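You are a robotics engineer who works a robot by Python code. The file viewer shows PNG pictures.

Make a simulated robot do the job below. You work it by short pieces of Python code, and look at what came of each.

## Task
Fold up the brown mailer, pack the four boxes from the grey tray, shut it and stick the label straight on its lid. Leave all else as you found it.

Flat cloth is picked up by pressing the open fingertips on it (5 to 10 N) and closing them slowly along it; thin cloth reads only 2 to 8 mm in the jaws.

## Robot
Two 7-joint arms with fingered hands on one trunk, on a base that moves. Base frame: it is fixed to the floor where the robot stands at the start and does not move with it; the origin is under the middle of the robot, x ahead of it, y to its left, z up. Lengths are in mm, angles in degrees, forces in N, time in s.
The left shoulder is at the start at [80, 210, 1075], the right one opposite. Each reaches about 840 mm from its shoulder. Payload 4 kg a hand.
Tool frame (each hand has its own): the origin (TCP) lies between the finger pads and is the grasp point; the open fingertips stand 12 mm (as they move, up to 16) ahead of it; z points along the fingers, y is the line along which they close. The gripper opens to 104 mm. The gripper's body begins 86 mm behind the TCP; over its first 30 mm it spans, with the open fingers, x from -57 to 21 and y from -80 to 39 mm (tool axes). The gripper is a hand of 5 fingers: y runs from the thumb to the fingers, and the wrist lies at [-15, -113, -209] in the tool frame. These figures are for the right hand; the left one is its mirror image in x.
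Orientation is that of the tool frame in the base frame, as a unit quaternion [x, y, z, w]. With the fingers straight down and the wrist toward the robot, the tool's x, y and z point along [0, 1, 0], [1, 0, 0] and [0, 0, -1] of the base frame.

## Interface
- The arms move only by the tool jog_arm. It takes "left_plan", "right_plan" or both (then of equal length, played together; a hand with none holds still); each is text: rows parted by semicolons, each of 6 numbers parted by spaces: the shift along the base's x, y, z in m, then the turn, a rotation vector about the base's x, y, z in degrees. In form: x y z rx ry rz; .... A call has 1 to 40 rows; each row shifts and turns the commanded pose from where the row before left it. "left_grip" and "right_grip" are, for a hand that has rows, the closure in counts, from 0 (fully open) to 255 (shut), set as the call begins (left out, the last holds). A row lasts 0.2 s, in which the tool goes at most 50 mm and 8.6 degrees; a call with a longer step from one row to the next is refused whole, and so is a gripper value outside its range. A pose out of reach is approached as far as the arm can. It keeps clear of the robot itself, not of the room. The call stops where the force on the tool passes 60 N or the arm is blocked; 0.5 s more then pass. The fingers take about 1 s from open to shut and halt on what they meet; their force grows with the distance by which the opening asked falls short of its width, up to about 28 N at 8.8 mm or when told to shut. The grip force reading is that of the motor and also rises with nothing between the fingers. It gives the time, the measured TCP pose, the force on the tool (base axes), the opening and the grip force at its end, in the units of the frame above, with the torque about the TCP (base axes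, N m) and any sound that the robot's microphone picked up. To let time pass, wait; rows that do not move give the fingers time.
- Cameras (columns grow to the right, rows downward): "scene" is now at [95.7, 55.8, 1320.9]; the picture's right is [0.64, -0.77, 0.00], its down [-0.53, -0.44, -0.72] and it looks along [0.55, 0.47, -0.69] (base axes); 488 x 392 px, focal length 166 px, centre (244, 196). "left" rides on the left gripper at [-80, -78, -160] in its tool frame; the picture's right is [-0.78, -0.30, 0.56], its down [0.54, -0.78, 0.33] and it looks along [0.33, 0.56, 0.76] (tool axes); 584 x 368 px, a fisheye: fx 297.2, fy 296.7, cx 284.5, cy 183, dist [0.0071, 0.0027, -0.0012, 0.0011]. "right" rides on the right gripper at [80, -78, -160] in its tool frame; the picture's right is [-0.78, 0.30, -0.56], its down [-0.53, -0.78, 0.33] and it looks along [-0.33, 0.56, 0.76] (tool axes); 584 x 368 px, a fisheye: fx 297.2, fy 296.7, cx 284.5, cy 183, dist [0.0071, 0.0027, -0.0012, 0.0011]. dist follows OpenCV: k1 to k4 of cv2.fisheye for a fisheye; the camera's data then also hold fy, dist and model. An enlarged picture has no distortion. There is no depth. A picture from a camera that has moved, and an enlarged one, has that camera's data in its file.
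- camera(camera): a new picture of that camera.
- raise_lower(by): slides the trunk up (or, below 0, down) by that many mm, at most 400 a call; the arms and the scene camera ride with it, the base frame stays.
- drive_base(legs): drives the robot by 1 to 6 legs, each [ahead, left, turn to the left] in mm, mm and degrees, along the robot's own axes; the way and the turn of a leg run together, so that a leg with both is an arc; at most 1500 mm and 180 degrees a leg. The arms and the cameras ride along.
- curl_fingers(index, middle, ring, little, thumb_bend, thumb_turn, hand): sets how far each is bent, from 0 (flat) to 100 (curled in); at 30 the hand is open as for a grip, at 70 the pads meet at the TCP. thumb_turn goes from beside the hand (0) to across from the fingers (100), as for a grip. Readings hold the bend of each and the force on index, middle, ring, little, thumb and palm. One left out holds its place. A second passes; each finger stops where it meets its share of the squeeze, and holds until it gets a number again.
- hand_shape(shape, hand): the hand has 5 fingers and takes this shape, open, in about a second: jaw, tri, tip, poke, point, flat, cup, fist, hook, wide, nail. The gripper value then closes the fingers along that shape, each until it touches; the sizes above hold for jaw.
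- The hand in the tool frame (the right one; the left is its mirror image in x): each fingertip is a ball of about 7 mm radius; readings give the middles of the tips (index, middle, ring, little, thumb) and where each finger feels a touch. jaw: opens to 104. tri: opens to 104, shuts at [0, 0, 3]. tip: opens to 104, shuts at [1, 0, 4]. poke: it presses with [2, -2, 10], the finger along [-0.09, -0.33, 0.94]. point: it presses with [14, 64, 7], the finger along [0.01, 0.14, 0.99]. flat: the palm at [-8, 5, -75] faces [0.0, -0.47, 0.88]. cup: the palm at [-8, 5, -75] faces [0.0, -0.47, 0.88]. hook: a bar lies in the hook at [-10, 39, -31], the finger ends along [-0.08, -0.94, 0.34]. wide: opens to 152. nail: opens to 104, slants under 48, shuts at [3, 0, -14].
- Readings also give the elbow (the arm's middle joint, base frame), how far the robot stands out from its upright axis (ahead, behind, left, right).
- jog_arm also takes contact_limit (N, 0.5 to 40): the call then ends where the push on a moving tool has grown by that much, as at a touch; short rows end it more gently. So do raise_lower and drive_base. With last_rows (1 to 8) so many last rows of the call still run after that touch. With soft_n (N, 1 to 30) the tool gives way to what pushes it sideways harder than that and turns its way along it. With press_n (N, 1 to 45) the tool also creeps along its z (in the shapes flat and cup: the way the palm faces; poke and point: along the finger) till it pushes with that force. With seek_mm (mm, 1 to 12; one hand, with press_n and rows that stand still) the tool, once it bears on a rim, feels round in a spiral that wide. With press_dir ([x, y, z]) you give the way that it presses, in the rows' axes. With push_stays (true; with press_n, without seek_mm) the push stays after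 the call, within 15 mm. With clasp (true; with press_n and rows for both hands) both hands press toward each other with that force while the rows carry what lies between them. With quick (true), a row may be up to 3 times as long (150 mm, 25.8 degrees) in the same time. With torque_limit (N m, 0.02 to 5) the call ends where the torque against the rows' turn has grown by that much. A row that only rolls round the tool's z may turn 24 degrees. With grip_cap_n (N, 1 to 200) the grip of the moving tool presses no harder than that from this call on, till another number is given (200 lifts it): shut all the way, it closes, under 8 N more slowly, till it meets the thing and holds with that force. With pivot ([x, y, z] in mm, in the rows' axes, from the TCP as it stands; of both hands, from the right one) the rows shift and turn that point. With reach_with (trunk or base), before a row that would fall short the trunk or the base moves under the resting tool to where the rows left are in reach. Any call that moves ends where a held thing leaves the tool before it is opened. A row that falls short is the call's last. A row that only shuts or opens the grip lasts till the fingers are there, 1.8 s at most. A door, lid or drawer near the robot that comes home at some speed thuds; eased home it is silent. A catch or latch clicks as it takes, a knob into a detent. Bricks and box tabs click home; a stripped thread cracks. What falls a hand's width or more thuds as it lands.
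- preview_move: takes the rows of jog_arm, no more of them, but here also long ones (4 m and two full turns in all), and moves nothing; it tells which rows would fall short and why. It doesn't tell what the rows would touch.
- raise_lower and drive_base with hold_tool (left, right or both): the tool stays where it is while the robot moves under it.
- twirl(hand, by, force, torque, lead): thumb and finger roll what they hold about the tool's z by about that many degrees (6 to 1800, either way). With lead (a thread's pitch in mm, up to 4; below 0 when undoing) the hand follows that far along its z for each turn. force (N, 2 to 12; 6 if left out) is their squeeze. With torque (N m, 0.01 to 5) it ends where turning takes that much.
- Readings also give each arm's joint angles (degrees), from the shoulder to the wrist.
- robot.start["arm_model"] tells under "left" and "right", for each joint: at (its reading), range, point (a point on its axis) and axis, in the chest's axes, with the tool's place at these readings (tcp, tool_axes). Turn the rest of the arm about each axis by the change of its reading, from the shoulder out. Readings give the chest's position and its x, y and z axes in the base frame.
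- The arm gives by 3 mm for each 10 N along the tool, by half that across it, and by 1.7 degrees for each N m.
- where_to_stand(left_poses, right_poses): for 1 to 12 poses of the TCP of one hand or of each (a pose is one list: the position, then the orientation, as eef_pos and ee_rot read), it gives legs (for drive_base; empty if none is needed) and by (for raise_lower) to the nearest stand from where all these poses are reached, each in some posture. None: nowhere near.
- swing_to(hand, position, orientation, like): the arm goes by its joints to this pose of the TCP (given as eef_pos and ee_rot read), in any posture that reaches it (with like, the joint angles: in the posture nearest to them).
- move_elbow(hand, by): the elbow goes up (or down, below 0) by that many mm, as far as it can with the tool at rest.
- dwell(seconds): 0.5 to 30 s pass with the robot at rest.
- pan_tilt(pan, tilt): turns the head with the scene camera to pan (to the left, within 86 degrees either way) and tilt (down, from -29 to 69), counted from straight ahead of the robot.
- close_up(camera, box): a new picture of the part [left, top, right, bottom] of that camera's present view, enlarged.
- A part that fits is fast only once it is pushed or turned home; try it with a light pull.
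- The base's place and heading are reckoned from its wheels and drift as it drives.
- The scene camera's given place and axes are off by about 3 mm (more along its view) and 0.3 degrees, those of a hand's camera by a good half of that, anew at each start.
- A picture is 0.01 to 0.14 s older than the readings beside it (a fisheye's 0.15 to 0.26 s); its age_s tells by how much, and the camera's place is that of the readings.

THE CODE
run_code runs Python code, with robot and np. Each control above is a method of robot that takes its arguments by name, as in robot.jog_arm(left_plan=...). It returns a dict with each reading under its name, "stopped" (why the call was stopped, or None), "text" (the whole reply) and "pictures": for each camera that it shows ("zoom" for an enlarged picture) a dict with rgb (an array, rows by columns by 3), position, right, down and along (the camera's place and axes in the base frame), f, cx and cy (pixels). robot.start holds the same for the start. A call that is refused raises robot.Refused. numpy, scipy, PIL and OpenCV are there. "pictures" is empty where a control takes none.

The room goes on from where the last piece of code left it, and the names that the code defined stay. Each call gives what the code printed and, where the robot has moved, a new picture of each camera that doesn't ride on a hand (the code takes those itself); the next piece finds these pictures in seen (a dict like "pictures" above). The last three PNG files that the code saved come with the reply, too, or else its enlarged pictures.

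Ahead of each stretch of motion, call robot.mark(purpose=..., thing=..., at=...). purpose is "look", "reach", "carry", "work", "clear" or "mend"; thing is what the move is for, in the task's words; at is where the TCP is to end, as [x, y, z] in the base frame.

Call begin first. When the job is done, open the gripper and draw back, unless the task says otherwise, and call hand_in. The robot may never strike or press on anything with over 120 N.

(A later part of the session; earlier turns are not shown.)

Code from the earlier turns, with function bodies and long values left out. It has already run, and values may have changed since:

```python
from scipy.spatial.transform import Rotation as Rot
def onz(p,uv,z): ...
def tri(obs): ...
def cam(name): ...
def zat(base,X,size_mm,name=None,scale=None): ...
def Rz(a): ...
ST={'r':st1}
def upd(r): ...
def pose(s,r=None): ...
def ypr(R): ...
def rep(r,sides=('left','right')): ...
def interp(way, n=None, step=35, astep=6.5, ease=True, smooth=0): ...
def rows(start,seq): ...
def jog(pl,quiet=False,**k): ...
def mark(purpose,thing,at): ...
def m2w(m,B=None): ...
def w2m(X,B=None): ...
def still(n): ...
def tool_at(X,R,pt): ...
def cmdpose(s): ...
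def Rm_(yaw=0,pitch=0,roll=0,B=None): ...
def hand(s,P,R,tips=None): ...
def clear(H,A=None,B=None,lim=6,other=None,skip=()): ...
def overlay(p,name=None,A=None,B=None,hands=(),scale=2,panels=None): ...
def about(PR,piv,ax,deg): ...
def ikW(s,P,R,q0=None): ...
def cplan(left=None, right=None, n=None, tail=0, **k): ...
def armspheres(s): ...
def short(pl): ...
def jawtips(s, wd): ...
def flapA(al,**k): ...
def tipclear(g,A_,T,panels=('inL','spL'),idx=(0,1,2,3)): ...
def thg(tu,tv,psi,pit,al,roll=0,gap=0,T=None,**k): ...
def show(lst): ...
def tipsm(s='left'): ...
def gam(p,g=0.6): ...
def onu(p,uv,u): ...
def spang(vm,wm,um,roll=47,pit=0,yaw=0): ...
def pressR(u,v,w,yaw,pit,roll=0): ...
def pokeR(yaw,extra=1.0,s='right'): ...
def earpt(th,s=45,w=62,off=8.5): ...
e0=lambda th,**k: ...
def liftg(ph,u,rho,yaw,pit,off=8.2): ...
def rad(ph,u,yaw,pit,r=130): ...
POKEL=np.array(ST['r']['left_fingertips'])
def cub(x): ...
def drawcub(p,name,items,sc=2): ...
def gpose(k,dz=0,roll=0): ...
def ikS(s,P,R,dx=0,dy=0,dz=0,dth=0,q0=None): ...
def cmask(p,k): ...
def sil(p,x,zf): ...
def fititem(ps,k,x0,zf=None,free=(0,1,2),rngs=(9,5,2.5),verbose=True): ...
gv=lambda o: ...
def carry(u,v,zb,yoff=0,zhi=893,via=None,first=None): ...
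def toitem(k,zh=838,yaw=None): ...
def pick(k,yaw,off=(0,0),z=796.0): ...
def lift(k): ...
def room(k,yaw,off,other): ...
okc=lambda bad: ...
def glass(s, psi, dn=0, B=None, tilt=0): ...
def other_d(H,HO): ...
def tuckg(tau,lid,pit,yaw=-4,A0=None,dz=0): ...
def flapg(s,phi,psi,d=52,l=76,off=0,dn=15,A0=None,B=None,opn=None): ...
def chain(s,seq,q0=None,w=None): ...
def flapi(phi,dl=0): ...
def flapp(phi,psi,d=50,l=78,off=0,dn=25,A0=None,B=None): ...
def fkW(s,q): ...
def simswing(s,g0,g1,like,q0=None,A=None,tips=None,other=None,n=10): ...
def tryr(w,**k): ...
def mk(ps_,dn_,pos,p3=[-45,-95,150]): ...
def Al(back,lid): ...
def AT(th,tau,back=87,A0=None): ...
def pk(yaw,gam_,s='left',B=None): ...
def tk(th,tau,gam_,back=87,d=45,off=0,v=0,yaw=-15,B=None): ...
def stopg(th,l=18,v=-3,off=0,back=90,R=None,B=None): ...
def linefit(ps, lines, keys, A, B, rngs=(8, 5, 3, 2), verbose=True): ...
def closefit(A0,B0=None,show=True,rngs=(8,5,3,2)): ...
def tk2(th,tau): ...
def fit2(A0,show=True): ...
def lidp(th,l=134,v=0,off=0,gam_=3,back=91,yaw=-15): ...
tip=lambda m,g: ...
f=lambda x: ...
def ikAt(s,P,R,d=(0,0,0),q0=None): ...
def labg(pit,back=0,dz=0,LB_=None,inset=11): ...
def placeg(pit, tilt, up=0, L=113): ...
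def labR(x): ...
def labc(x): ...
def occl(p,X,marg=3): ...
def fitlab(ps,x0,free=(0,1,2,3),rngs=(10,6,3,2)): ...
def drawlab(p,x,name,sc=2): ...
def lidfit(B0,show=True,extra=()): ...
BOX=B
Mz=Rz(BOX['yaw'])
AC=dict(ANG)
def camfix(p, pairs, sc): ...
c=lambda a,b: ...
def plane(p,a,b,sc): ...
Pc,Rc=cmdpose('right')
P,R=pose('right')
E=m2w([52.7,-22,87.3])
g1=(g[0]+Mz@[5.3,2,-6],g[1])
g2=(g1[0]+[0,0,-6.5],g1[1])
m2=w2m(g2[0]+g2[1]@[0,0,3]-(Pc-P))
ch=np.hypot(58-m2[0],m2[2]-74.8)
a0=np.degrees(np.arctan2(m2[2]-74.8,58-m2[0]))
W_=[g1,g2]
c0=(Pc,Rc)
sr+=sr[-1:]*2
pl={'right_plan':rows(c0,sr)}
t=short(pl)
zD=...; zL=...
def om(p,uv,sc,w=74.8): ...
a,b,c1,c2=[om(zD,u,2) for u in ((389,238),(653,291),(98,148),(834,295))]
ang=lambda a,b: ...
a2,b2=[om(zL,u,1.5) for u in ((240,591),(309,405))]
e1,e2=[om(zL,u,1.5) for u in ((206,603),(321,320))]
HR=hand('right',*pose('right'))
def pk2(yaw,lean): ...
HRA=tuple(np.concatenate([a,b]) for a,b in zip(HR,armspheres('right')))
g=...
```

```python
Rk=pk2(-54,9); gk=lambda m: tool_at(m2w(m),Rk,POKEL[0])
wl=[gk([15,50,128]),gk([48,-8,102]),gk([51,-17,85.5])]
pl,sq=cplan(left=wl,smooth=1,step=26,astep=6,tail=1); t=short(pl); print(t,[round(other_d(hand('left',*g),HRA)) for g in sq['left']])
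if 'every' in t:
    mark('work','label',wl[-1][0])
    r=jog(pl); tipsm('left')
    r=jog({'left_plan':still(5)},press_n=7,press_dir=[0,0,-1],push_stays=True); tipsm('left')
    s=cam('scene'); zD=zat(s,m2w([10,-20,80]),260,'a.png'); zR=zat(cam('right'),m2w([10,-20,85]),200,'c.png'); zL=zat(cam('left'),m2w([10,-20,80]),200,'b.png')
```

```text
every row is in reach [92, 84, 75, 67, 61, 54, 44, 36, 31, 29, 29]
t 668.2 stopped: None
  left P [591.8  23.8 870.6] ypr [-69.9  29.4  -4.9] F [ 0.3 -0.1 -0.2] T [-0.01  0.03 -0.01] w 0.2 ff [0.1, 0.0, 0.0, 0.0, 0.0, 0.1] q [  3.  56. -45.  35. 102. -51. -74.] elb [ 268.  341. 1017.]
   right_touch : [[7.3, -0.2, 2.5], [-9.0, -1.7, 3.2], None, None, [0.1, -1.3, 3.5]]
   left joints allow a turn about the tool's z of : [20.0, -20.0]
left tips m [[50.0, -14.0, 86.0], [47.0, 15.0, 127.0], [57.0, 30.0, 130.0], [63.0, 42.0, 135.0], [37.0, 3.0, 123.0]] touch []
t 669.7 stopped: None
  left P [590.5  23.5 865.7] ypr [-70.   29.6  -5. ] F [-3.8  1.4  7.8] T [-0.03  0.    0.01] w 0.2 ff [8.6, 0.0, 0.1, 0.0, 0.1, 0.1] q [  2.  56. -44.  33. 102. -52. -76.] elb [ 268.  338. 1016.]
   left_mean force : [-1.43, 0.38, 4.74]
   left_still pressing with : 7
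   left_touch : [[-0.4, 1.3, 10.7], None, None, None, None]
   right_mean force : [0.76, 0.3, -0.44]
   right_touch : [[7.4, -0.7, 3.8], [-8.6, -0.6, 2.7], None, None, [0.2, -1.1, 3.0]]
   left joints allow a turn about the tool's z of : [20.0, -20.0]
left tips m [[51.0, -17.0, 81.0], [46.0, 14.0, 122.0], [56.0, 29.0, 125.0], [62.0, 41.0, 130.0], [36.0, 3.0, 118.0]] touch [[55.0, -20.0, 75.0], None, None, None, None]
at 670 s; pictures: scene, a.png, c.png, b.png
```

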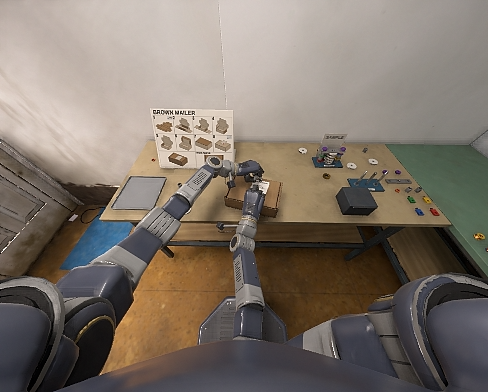

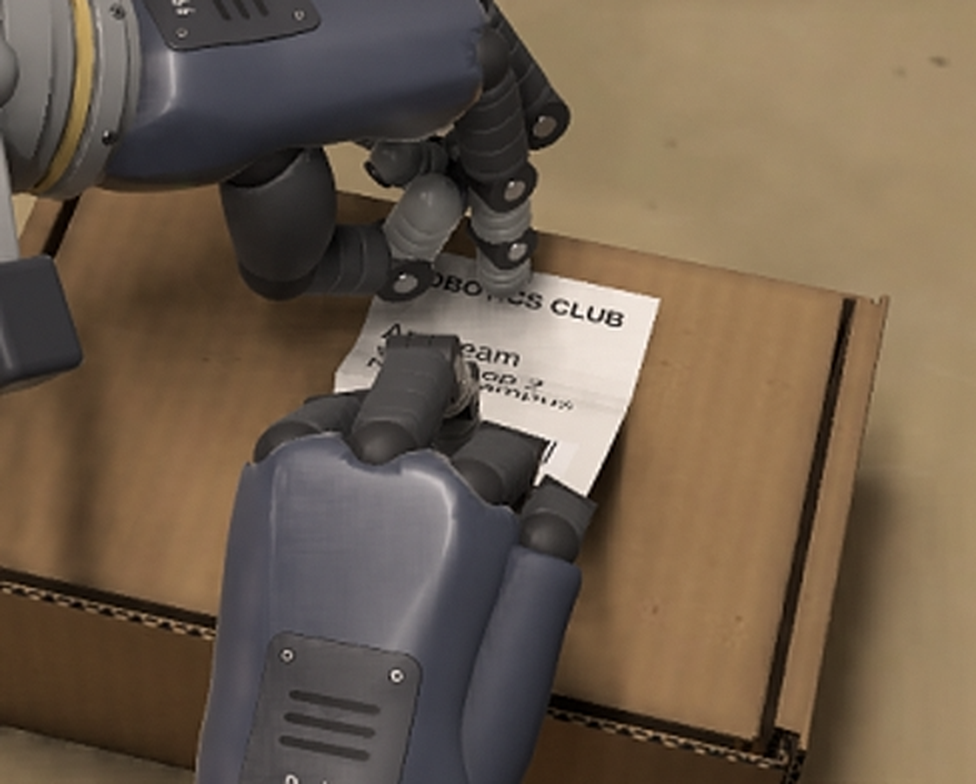

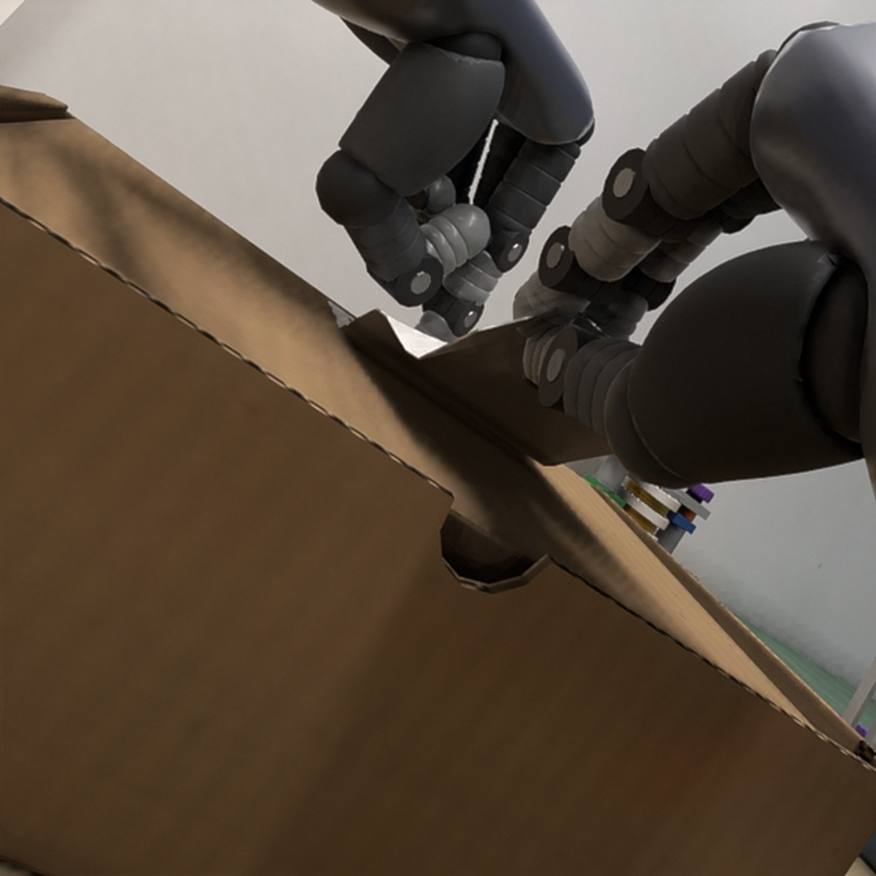

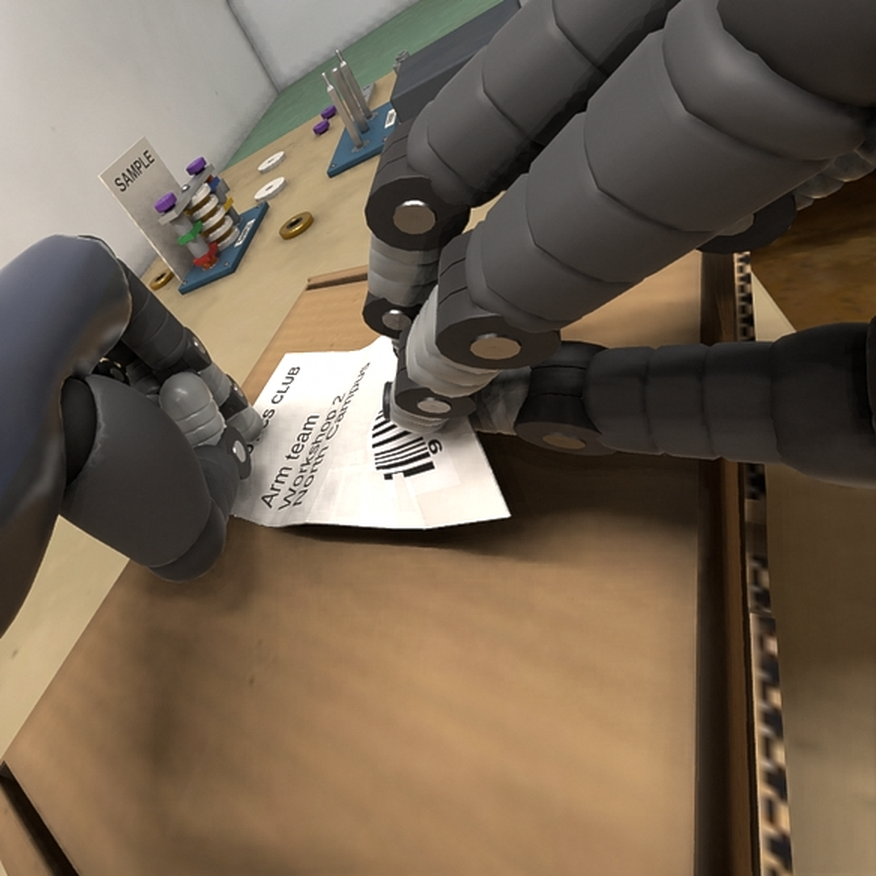

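```python
Pc,Rc=cmdpose('right')
w=[(Pc+Mz@[-20,0,-1],Rc),(Pc+Mz@[-55,-8,6],Rc)]
sr=[(Pc,Rc)]*2+interp([(Pc,Rc)]+w,n=7,smooth=1); sr+=sr[-1:]*2
T=np.array(ST['r']['right_fingertips']); T[:2,1]=14; T[4,1]=-14.5
print([clear(hand('right',*g,tips=T),AC,lim=14) for g in sr[1:-2]])
pl={'right_plan':rows((Pc,Rc),sr)}; t=short(pl); print(t)
if 'every' in t:
    mark('clear','label',w[-1][0])
    r=jog(pl,right_grip=gv(13))
    s=cam('scene'); zD=zat(s,m2w([0,-20,80]),260,'a.png'); zR=zat(cam('right'),m2w([0,-20,80]),200,'c.png'); zL=zat(cam('left'),m2w([0,-20,80]),200,'b.png')
```

```text
['front:thumb 8; lid:thumb 11; tuck:thumb 11;', 'front:thumb 8; lid:thumb 11; tuck:thumb 11;', 'front:thumb 6; lid:thumb 11; tuck:thumb 11;', 'front:thumb 8;', 'front:thumb 11;', '', '', '']
every row is in reach
t 673.8 stopped: None
  right P [448.2  58.9 898.7] ypr [-17.6  64.9  -6.4] F [0.4 0.  0.3] T [-0.   -0.01  0.01] w 15.7 ff [0.1, 0.1, 0.1, 0.1, 0.5, 0.1] q [ 74. -52. -58.  83. -25.  44. -28.] elb [ -54.  122. 1021.]
   left_mean force : [-0.34, -0.99, 6.56]
   left_still pressing with : 7
   left_touch : [[2.9, 1.5, 8.7], None, None, None, None]
   right_mean force : [-0.12, -0.27, -0.42]
   right_touch : [None, None, None, None, [-0.7, -10.2, 2.1]]
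   right joints allow a turn about the tool's z of : [240.0, 0.0]
at 674 s; pictures: scene, a.png, c.png, b.png
```

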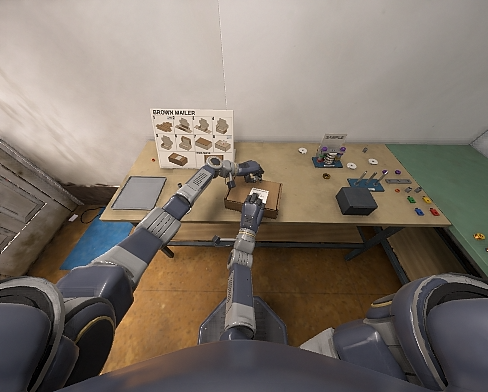

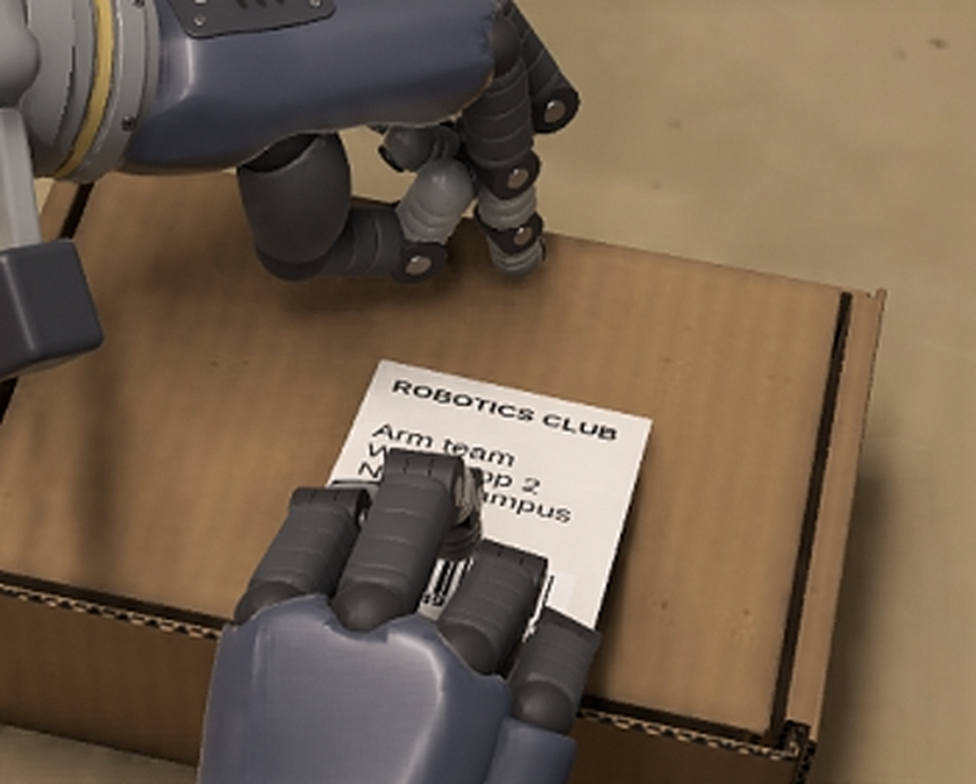

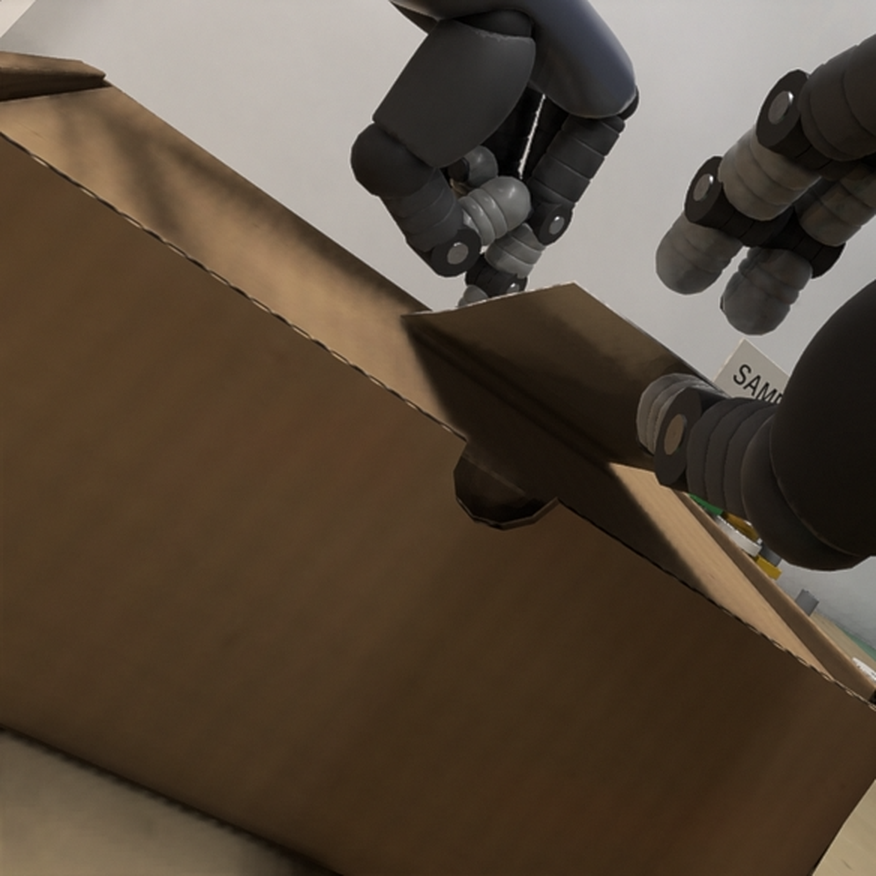

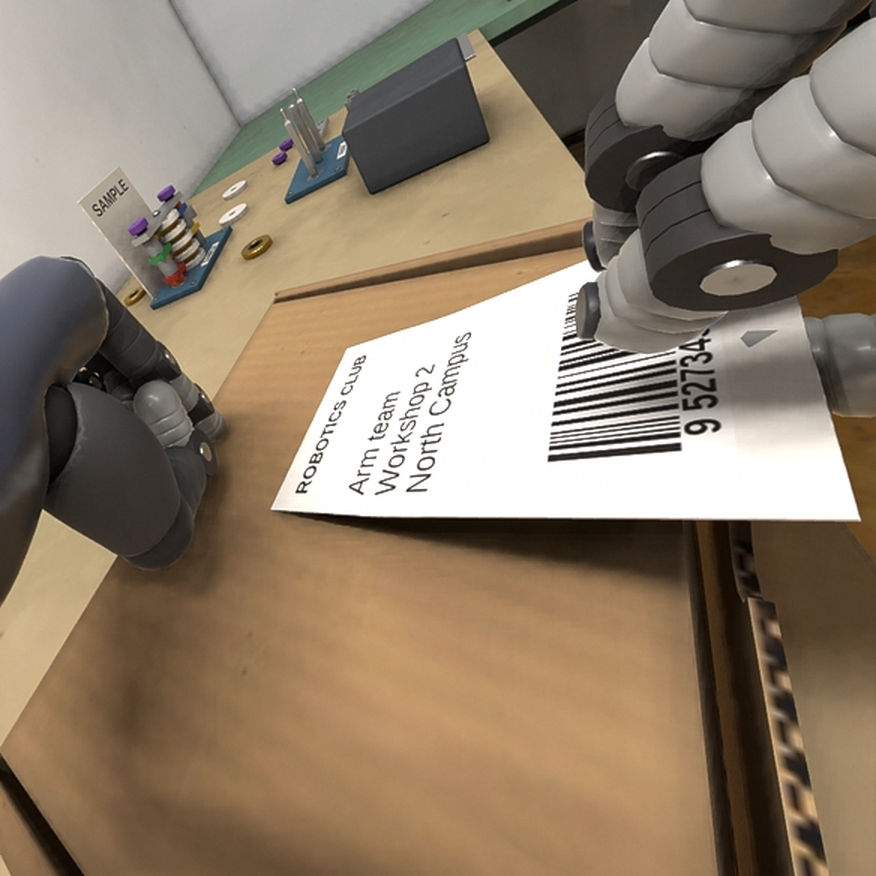

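```python
s=cam('scene'); ps=[zat(s,m2w([0,0,60]),330),zat(s,m2w([0,-70,60]),220)]
L=[('lid',(151,-105,-1),(151,105,-1),[0,1]),('tuck',(299.5,-100,-1),(299.5,100,-1),[0,1]),('front',(-76,-112,-1),(-76,112,-1),[0,1]),('outR',(-75,-193,-1),(75,-193,-1),[0,1]),('lid',(155,107,-1),(295,107,-1),[0]),('lid',(155,-107,-1),(295,-107,-1),[0,1])]
A,B=linefit(ps,L,['x','y','yaw'],AC,BOX); print(Mz.T@(B['c']-BOX['c']),B['yaw']-BOX['yaw']); BOX=B; Mz=Rz(BOX['yaw'])
a,b=[om(zD,u,2,73.3) for u in ((383,359),(652,420))]; print(np.round([a,b],1),ang(a,b))
a,b=[om(zL,u,1.5,73.3) for u in ((271,510),(348,348))]; print(np.round([a,b],1),ang(a,b))
print('NL',w2m(tri([(zL,np.array([860,520])/1.5),(zR,np.array([577,283])/1.5)])[0]))
tipsm('right'); tipsm('left')
P,R=pose('right'); th_=P+R@np.array(ST['r']['right_fingertips'][4])
zat(cam('left'),th_,50,'a.png'); zat(cam('right'),th_,60,'b.png'); overlay(ps[0],'c.png',AC,B,panels=('lid','front','outR','outL'))
```

```text
linefit c [535.5  52.6 782. ] yaw -14.6 {} theta -1.8 n 132 med 0.29
[-9.132 -1.4    0.   ] 1.2207878857130634
[[ 18.2  12.1  73.3]
 [ 15.4 -62.8  73.3]] -2.145699322357837
[[ 19.4   8.6  73.3]
 [ 16.9 -68.   73.3]] -1.9093498536634343
NL [-89.209  14.09  109.321]
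right tips m [[-76.0, -6.0, 127.0], [-78.0, -25.0, 129.0], [-140.0, -37.0, 136.0], [-147.0, -48.0, 141.0], [-90.0, -17.0, 100.0]] touch [None, None, None, None, [-89.0, -18.0, 107.0]]
left tips m [[61.0, -17.0, 81.0], [56.0, 14.0, 121.0], [67.0, 29.0, 124.0], [73.0, 41.0, 128.0], [46.0, 3.0, 117.0]] touch [[67.0, -18.0, 75.0], None, None, None, None]
at 674 s; pictures: a.png, b.png, c.png
```

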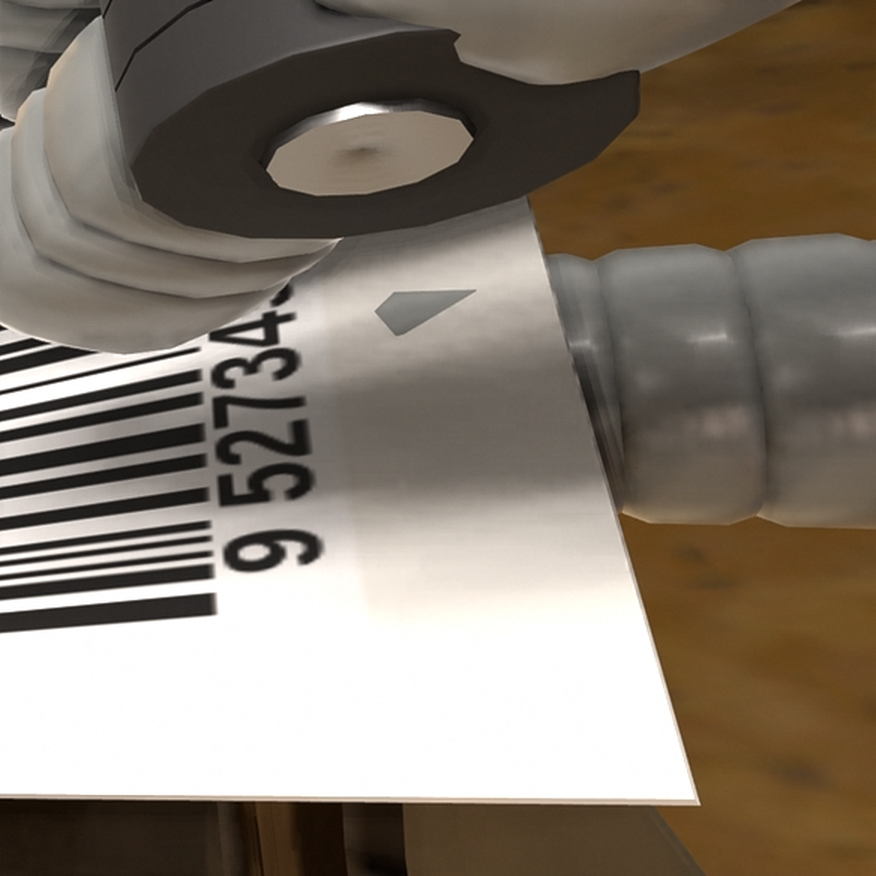

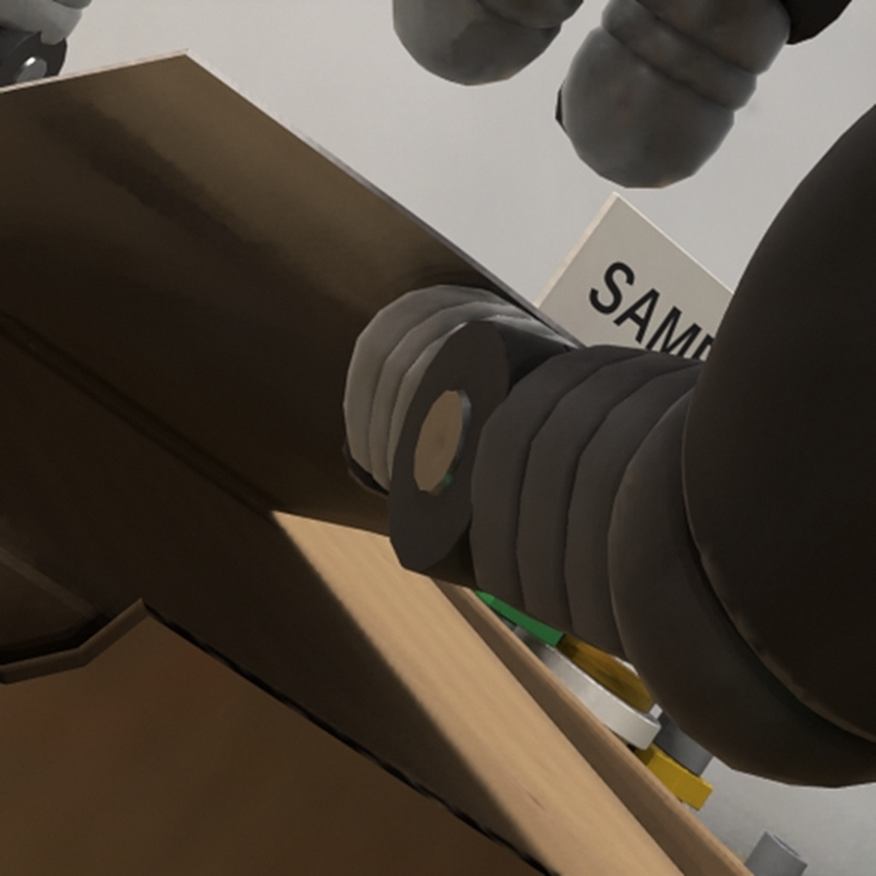

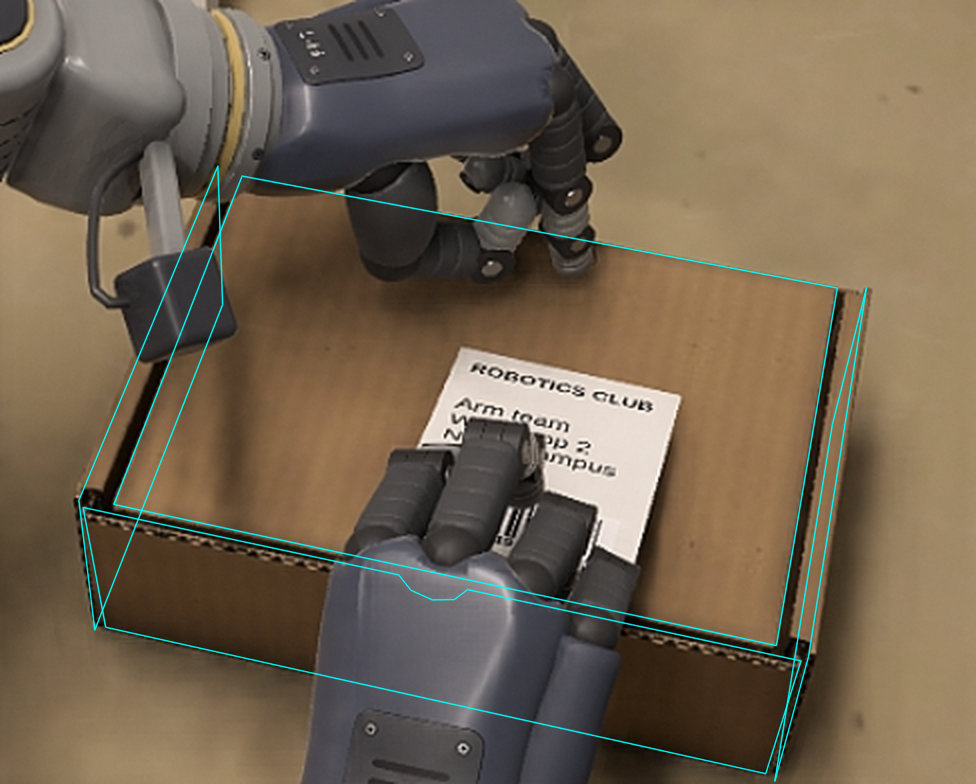

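```python
print('poke-through',np.round(om(zL,(760,338),1.5,106),1),'near edge',np.round(om(zL,(818,370),1.5,108),1))
P,R=pose('right'); Pc,Rc=cmdpose('right'); bond=np.array(ST['r']['right_touch'][4]); Xb=P+R@bond; print(np.round(w2m(Xb),1),np.round(ypr(Mz.T@R),1))
def rb(m,dp,yaw=1.5):
    g=about((Pc,Rc),Xb,Mz@[0,1,0],dp); g=about(g,Xb,[0,0,1],yaw); return (g[0]+m2w(m)-Xb,g[1])
PL,RL=pose('left')
Rk=pk2(-54,3); gk=lambda m: tool_at(m2w(m),Rk,POKEL[0])
wr=[rb([-72,-16,107],20,0.7),rb([-50,-14,105],45)]
wl=[(PL+[0,0,14],RL),gk([52,0,104])]
cl0=cmdpose('left'); sl_=interp([cl0]+wl,n=5,smooth=1); sr=[(Pc,Rc)]+interp([(Pc,Rc)]+wr,n=12,smooth=1); sr+=sr[-1:]; sl_+=sl_[-1:]*(len(sr)-len(sl_))
pl={'left_plan':rows(cl0,sl_),'right_plan':rows((Pc,Rc),sr)}; print(short(pl))
print([round(other_d(hand('left',*a),hand('right',*b))) for a,b in zip(sl_,sr)],clear(hand('right',*sr[-1]),AC,lim=25))
for dp in (45,55,65):
    g=rb([-52,-14,90],dp); H=hand('right',*g); print(dp,clear(H,AC,lim=25),[round(other_d(hand('left',*gk([u_,-20,81])),H)) for u_ in (50,40,30,20)])
```

```text
poke-through [-86.1 -21.5 106. ] near edge [-90.3 -11.8 108. ]
[-88.6 -17.6 106.7] [-2.9 64.9 -6.4]
right hand would fall short: row 9 (row 9: joint 2 at its end (1 is at the shoulder); short by 4.0 mm and 4.0 degrees; another posture of the arm reac
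[50, 55, 59, 62, 61, 57, 52, 46, 41, 36, 32, 29, 28, 28] lid:thumb_tip 22;
45 front:thumb 12; lid:thumb_tip 7; tuck:thumb 13; [14, 7, 0, -6]
55 front:thumb 15; lid:thumb_tip 8; tuck:thumb_tip 14; [10, 3, -3, -8]
65 front:thumb_tip 16; lid:index_tip 7; tuck:thumb_tip 14; [5, -1, -6, -12]
at 674 s; pictures: scene
```

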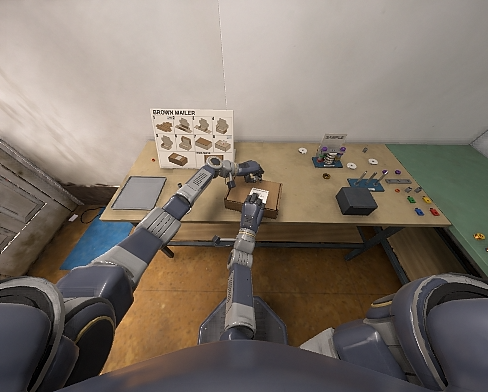

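```python
mark('mend','label',m2w([-45,-14,110]))
r=upd(robot.move_elbow(hand='right',by=-140)); rep(r); tipsm('right')
s=cam('scene'); zD=zat(s,m2w([0,-20,80]),260,'a.png'); zL=zat(cam('left'),m2w([0,-20,80]),200,'b.png')
```

```text
t 674.7 stopped: None
  left P [591.6  23.2 863.8] ypr [-70.   29.7  -4.9] F [-0.3 -0.7  6.4] T [-0.01 -0.    0.01] w 0.2 ff [6.2, 0.1, 0.0, 0.0, 0.0, 0.1] q [  2.  56. -44.  33. 102. -51. -77.] elb [ 270.  336. 1020.]
  right P [448.6  55.9 897.5] ypr [-17.6  64.9  -6.4] F [-0.3 -0.3 -0.1] T [-0.   -0.05  0.01] w 13.8 ff [0.0, 0.0, 0.0, 0.0, 0.6, 0.1] q [ 74. -52. -58.  83. -25.  44. -28.] elb [ -52.  120. 1020.]
   left_still pressing with : 7
   left_touch : [[1.1, 1.2, 7.8], None, None, None, None]
   right_touch : [None, None, None, None, [0.3, -9.7, 3.0]]
   right hand out of reach, approached as far as the arm can : row 1
right tips m [[-75.0, -9.0, 126.0], [-76.0, -28.0, 128.0], [-139.0, -39.0, 135.0], [-146.0, -51.0, 139.0], [-89.0, -20.0, 99.0]] touch [None, None, None, None, [-86.0, -20.0, 105.0]]
at 675 s; pictures: scene, a.png, b.png
```

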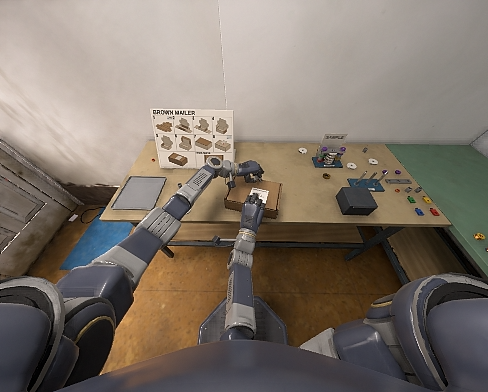

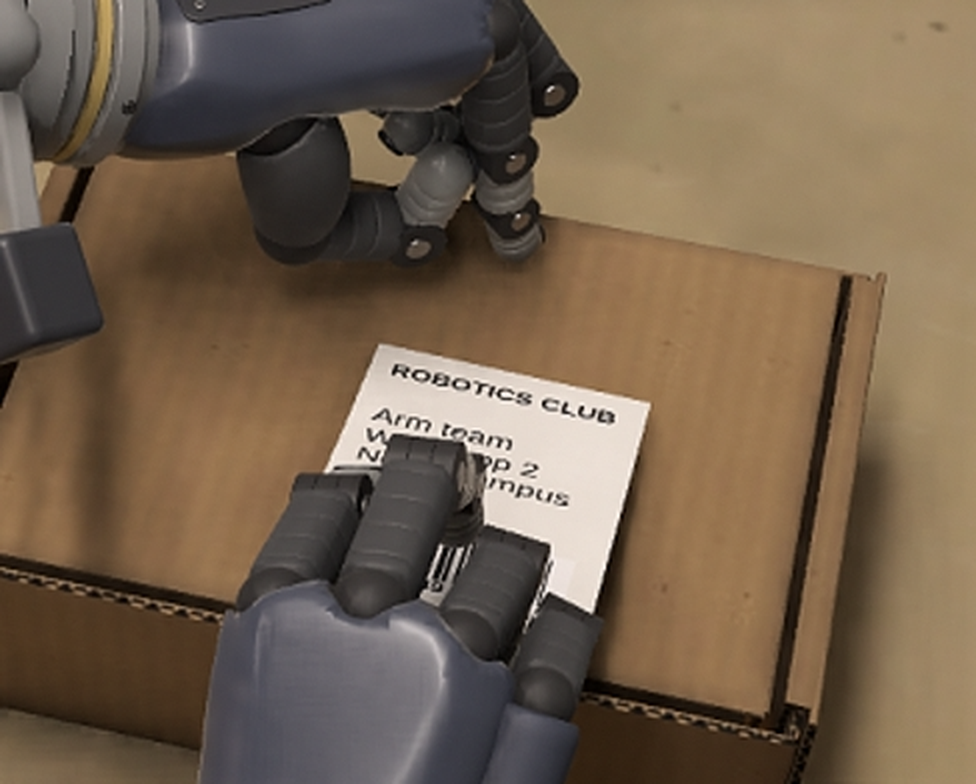

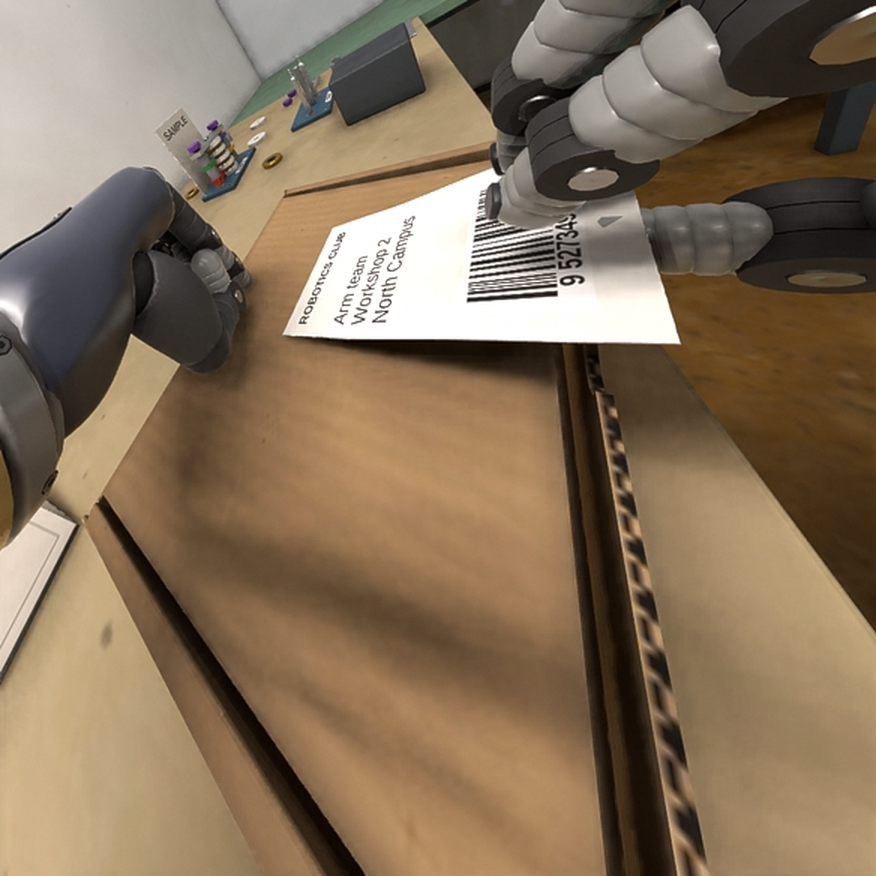

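```python
P,R=pose('right'); Pc,Rc=cmdpose('right'); bond=np.array([0,-9.8,2.7]); Xb=P+R@bond; print(np.round(w2m(Xb),1),np.round(Pc-P,1))
def rb2(m,yaw,pit,roll): return tool_at(m2w(m),Rm_(yaw,pit,roll),bond)
g1=rb2([-47,-15,106],-1.5,64.9,-6.4)
cl0=cmdpose('left'); PL,RL=pose('left'); away=[(PL+[0,0,16],RL),gk([30,90,125])]
for nm,ws in (('plain',[rb2([-47,-15,100],-1,35,-3),rb2([-50,-15,86],0,0,0)]),('yaw15',[rb2([-47,-15,100],12,35,-3),rb2([-50,-15,86],15,0,0)]),('roll',[rb2([-47,-15,100],0,40,12),rb2([-50,-15,86],0,0,0)]),('yaw first',[rb2([-47,-15,104],20,55,0),rb2([-47,-15,98],20,30,0),rb2([-50,-15,86],10,0,0)]),('rollneg',[rb2([-47,-15,100],0,40,-18),rb2([-50,-15,86],0,0,0)])):
    sr=interp([(Pc,Rc),g1],n=5)+interp([g1]+ws,n=16,smooth=1); sl_=interp([cl0]+away,n=8); sl_+=sl_[-1:]*(len(sr)-len(sl_))
    print(nm,robot.preview_move(left_plan=rows(cl0,sl_),right_plan=rows((Pc,Rc),sr))['text'].split('\n')[0][:230])
H=hand('right',*rb2([-50,-15,88],0,20,0)); HL=hand('left',*gk([50,-20,81])); d=(np.linalg.norm(H[1][:,None]-HL[1],axis=-1)-HL[2])-H[2][:,None]; i,j=np.unravel_index(d.argmin(),d.shape); print(d.min(),H[0][i],HL[0][j])
```

```text
[-86.7 -19.8 105.5] [1.  3.1 0.3]
plain right hand would fall short: row 13 (row 13: joint 2 at its end (1 is at the shoulder); short by 1.0 mm and 4.0 degrees; another posture of the arm reaches the last pose; with reach_with the robot looks for a place from which the 
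yaw15 every row is in reach
roll every row is in reach
yaw first every row is in reach
rollneg right hand would fall short: row 17 (row 17: joint 2, 7 at its end (1 is at the shoulder); short by 2.0 mm and 3.0 degrees; another posture of the arm reaches the last pose; with reach_with the robot looks for a place from which t
17.56596939145515 index thumb
at 675 s; pictures: scene
```

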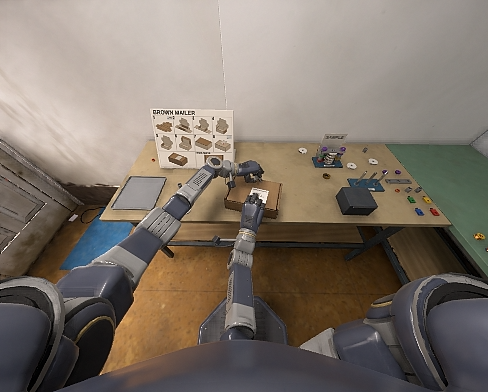

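```python
cl0=cmdpose('left'); PL,RL=pose('left')
g1=about((Pc,Rc),Xb,[0,0,1],1.2); g1=(g1[0]-(Pc-P)+Mz@[41,5.5,0],g1[1])
sl_=interp([cl0,(PL+[0,0,18],RL)],n=4); sr=[(Pc,Rc)]*2+interp([(Pc,Rc),g1],n=8); sr+=sr[-1:]*2; sl_+=sl_[-1:]*(len(sr)-len(sl_))
pl={'left_plan':rows(cl0,sl_),'right_plan':rows((Pc,Rc),sr)}; t=short(pl); print(t,round(other_d(hand('left',*sl_[-1]),hand('right',*g1))))
if 'every' in t:
    r=jog(pl); tipsm('right')
    s=cam('scene'); zD=zat(s,m2w([10,-20,80]),260,'a.png'); zL=zat(cam('left'),m2w([10,-20,80]),170,'b.png'); zR=zat(cam('right'),m2w([0,-20,85]),170,'c.png')
```

```text
every row is in reach 37
t 677.5 stopped: None
  left P [589.8  23.1 882.1] ypr [-69.2  28.8  -6.5] F [ 0.3  0.5 -0.1] T [-0.   -0.01  0.  ] w 0.2 ff [0.1, 0.0, 0.0, 0.1, 0.1, 0.0] q [  3.  56. -45.  37. 100. -52. -70.] elb [ 271.  344. 1020.]
  right P [488.9  51.1 895.9] ypr [-16.7  65.   -6.6] F [0.5 0.2 1. ] T [-0.01 -0.   -0.01] w 15.9 ff [0.0, 0.1, 0.0, 0.0, 0.6, 0.1] q [ 82. -49. -64.  79. -27.  41. -27.] elb [ -21.  126. 1008.]
   left_mean force : [0.0, -0.03, 0.01]
   right_mean force : [-0.19, -0.28, -0.04]
   right_touch : [None, None, None, None, [0.2, -8.4, 2.6]]
   left joints allow a turn about the tool's z of : [20.0, -20.0]
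   right joints allow a turn about the tool's z of : [240.0, -310.0]
right tips m [[-35.0, -3.0, 124.0], [-36.0, -22.0, 126.0], [-98.0, -35.0, 133.0], [-105.0, -46.0, 138.0], [-49.0, -15.0, 98.0]] touch [None, None, None, None, [-46.0, -14.0, 105.0]]
at 678 s; pictures: scene, a.png, b.png, c.png
```

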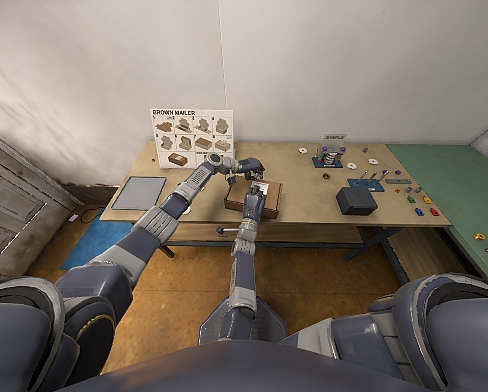

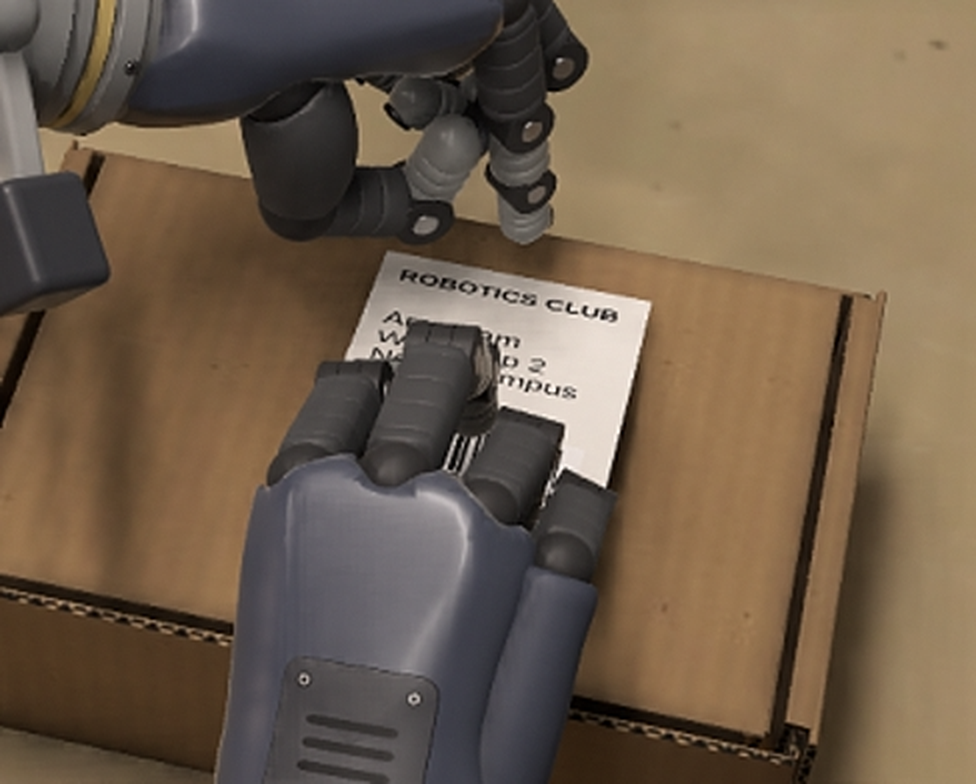

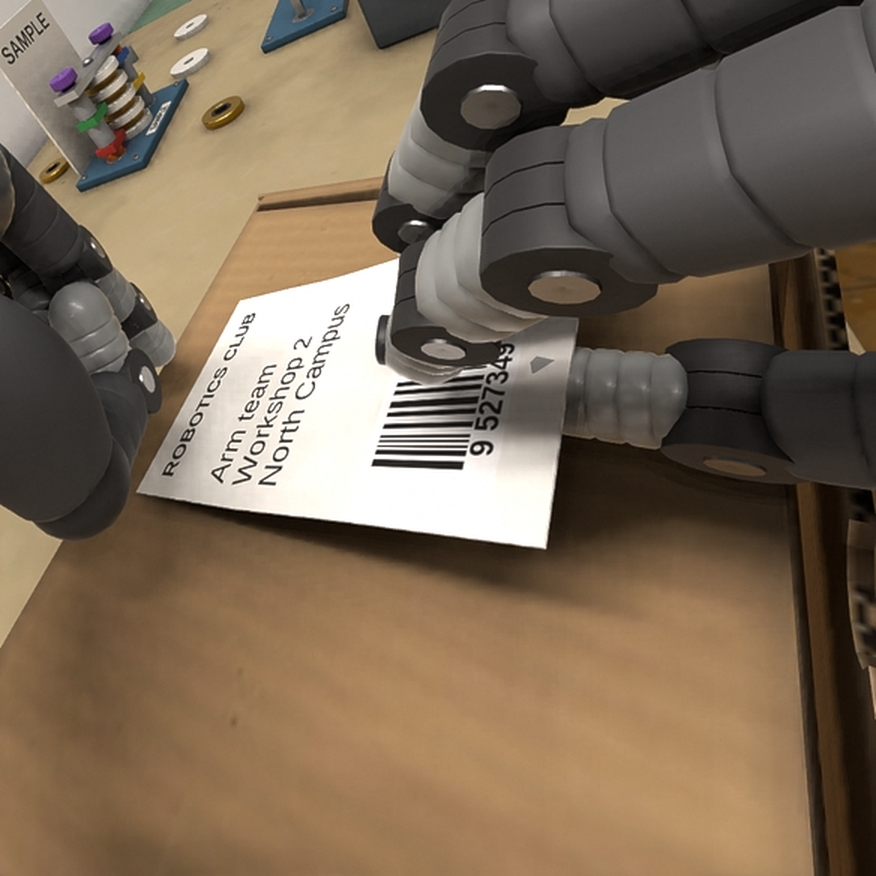

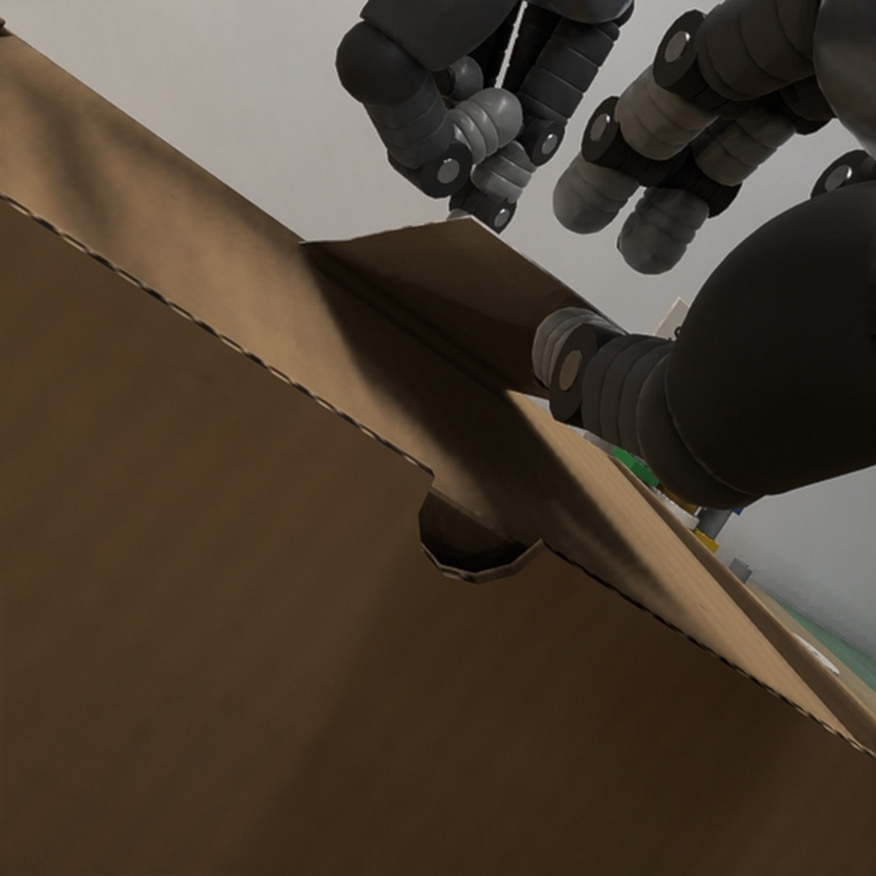

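```python
a,b,c1,c2=[om(zD,u,2) for u in ((386,251),(651,300),(105,153),(841,295))]
print(np.round([a,b,c1,c2],1)); print(ang(a,b),ang(c1,c2))
a2,b2=[om(zL,u,1.5) for u in ((136,492),(241,299))]; print(np.round([a2,b2],1),ang(a2,b2))
e1,e2=[om(zL,u,1.5) for u in ((0,648),(256,211))]; print(np.round([e1,e2],1),ang(e1,e2))
print('NL',w2m(tri([(zL,np.array([546,548])/1.5),(zR,np.array([470,215])/1.5)])[0]),'FL',w2m(tri([(zL,np.array([136,492])/1.5),(zR,np.array([299,242])/1.5)])[0]))
HR=hand('right',*pose('right')); HRA=tuple(np.concatenate([a,b]) for a,b in zip(HR,armspheres('right')))
for le in (0,4):
  for ya in (-50,-58):
    print(le,ya,[(round(other_d(hand('left',*tool_at(m2w(m),pk2(ya,le),POKEL[0])),HRA)),round(ikW('left',*tool_at(m2w(m),pk2(ya,le),POKEL[0]))[0][3])) for m in ([52,8,82],[52,-20,82],[52,-48,82],[40,-20,82],[30,-20,82],[30,5,82])])
```

```text
[[  57.3   20.1   74.8]
 [  57.9  -55.3   74.8]
 [  74.5  107.7   74.8]
 [  73.2 -106.4   74.8]]
0.4440670995332441 -0.34023135862060394
[[ 59.7  17.9  74.8]
 [ 59.  -58.4  74.8]] -0.5388478869101538
[[  77.1   68.7   74.8]
 [  75.4 -108.2   74.8]] -0.5537327677889333
NL [-50.093  20.61  109.515] FL [55.197 20.058 79.249]
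0 -50 [(44, 41), (26, 42), (18, 42), (16, 47), (9, 51), (29, 50)]
0 -58 [(52, 30), (34, 31), (26, 31), (24, 37), (17, 42), (36, 41)]
4 -50 [(45, 43), (26, 43), (12, 43), (17, 48), (10, 52), (31, 51)]
4 -58 [(53, 31), (34, 32), (24, 32), (25, 38), (19, 42), (37, 41)]
at 678 s; pictures: none, as the robot has not moved
```

```python
Rk=pk2(-57,0); gk=lambda m: tool_at(m2w(m),Rk,POKEL[0])
pl,sq=cplan(left=[gk([47,-17,92]),gk([47,-17,84.5])],n=4,smooth=1,tail=1); t=short(pl); print(t)
mark('work','label',gk([47,-17,81])[0])
r=jog(pl); r=jog({'left_plan':still(7)},press_n=13,press_dir=[0,0,-1],push_stays=True); tipsm('left'); tipsm('right')
s=cam('scene'); zD=zat(s,m2w([10,-20,80]),260,'a.png'); zL=zat(cam('left'),m2w([10,-20,80]),170,'b.png')
P,R=pose('right'); Pc,Rc=cmdpose('right'); bond=np.array([0.1,-8.8,2.7]); Xb=P+R@bond; mb=w2m(Xb); print(mb,Pc-P)
HA=hand('left',*pose('left')); HLA=tuple(np.concatenate([a,b]) for a,b in zip(HA,armspheres('left')))
ws=[rb2(mb+[0,0,-4],8,48,-4),rb2(mb+[-1,0,-9],15,33,-2),rb2(mb+[-1.5,0,-14],16,18,0)]
pl,sq=cplan(right=ws,n=12,smooth=1,tail=2); print(short(pl),[round(other_d(hand('right',*g),HLA)) for g in sq['right']],clear(hand('right',*ws[-1]),AC,lim=20))
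```

```text
every row is in reach
t 678.8 stopped: None
  left P [578.9  24.1 868.9] ypr [-72.6  21.1  -5.6] F [0.1 0.5 0. ] T [ 0.02 -0.02  0.  ] w 0.2 ff [0.0, 0.0, 0.1, 0.0, 0.1, 0.0] q [  2.  60. -49.  35.  96. -55. -66.] elb [ 279.  342. 1038.]
   right_touch : [None, None, None, None, [-0.9, -10.3, 1.9]]
   left joints allow a turn about the tool's z of : [20.0, -140.0]
t 680.4 stopped: None
  left P [578.6  23.4 866.9] ypr [-72.6  21.7  -5.4] F [-3.   1.1 12.8] T [-0.04 -0.04  0.02] w 0.2 ff [13.1, 0.1, 0.0, 0.1, 0.0, 0.0] q [  1.  59. -48.  33.  96. -55. -68.] elb [ 280.  334. 1034.]
   left_mean force : [-1.66, 0.41, 9.84]
   left_still pressing with : 13
   left_touch : [[2.4, 2.4, 9.5], None, None, None, None]
   right_mean force : [1.16, 0.13, -0.42]
   right_touch : [None, None, None, None, [-0.4, -9.2, 2.9]]
   left joints allow a turn about the tool's z of : [10.0, -140.0]
left tips m [[47.0, -20.0, 82.0], [48.0, 7.0, 126.0], [60.0, 21.0, 131.0], [68.0, 32.0, 135.0], [37.0, -3.0, 122.0]] touch [[53.0, -21.0, 77.0], None, None, None, None]
right tips m [[-35.0, -3.0, 124.0], [-37.0, -22.0, 126.0], [-99.0, -35.0, 133.0], [-105.0, -46.0, 138.0], [-50.0, -14.0, 99.0]] touch [None, None, None, None, [-47.0, -15.0, 105.0]]
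[-46.556 -13.992 105.033] [ 1.206 -0.431  0.984]
every row is in reach [30, 29, 28, 27, 26, 25, 24, 22, 19, 17, 16, 15, 15, 15] front:thumb 18; lid:thumb_tip 11; tuck:thumb 18;
at 680 s; pictures: scene, a.png, b.png
```

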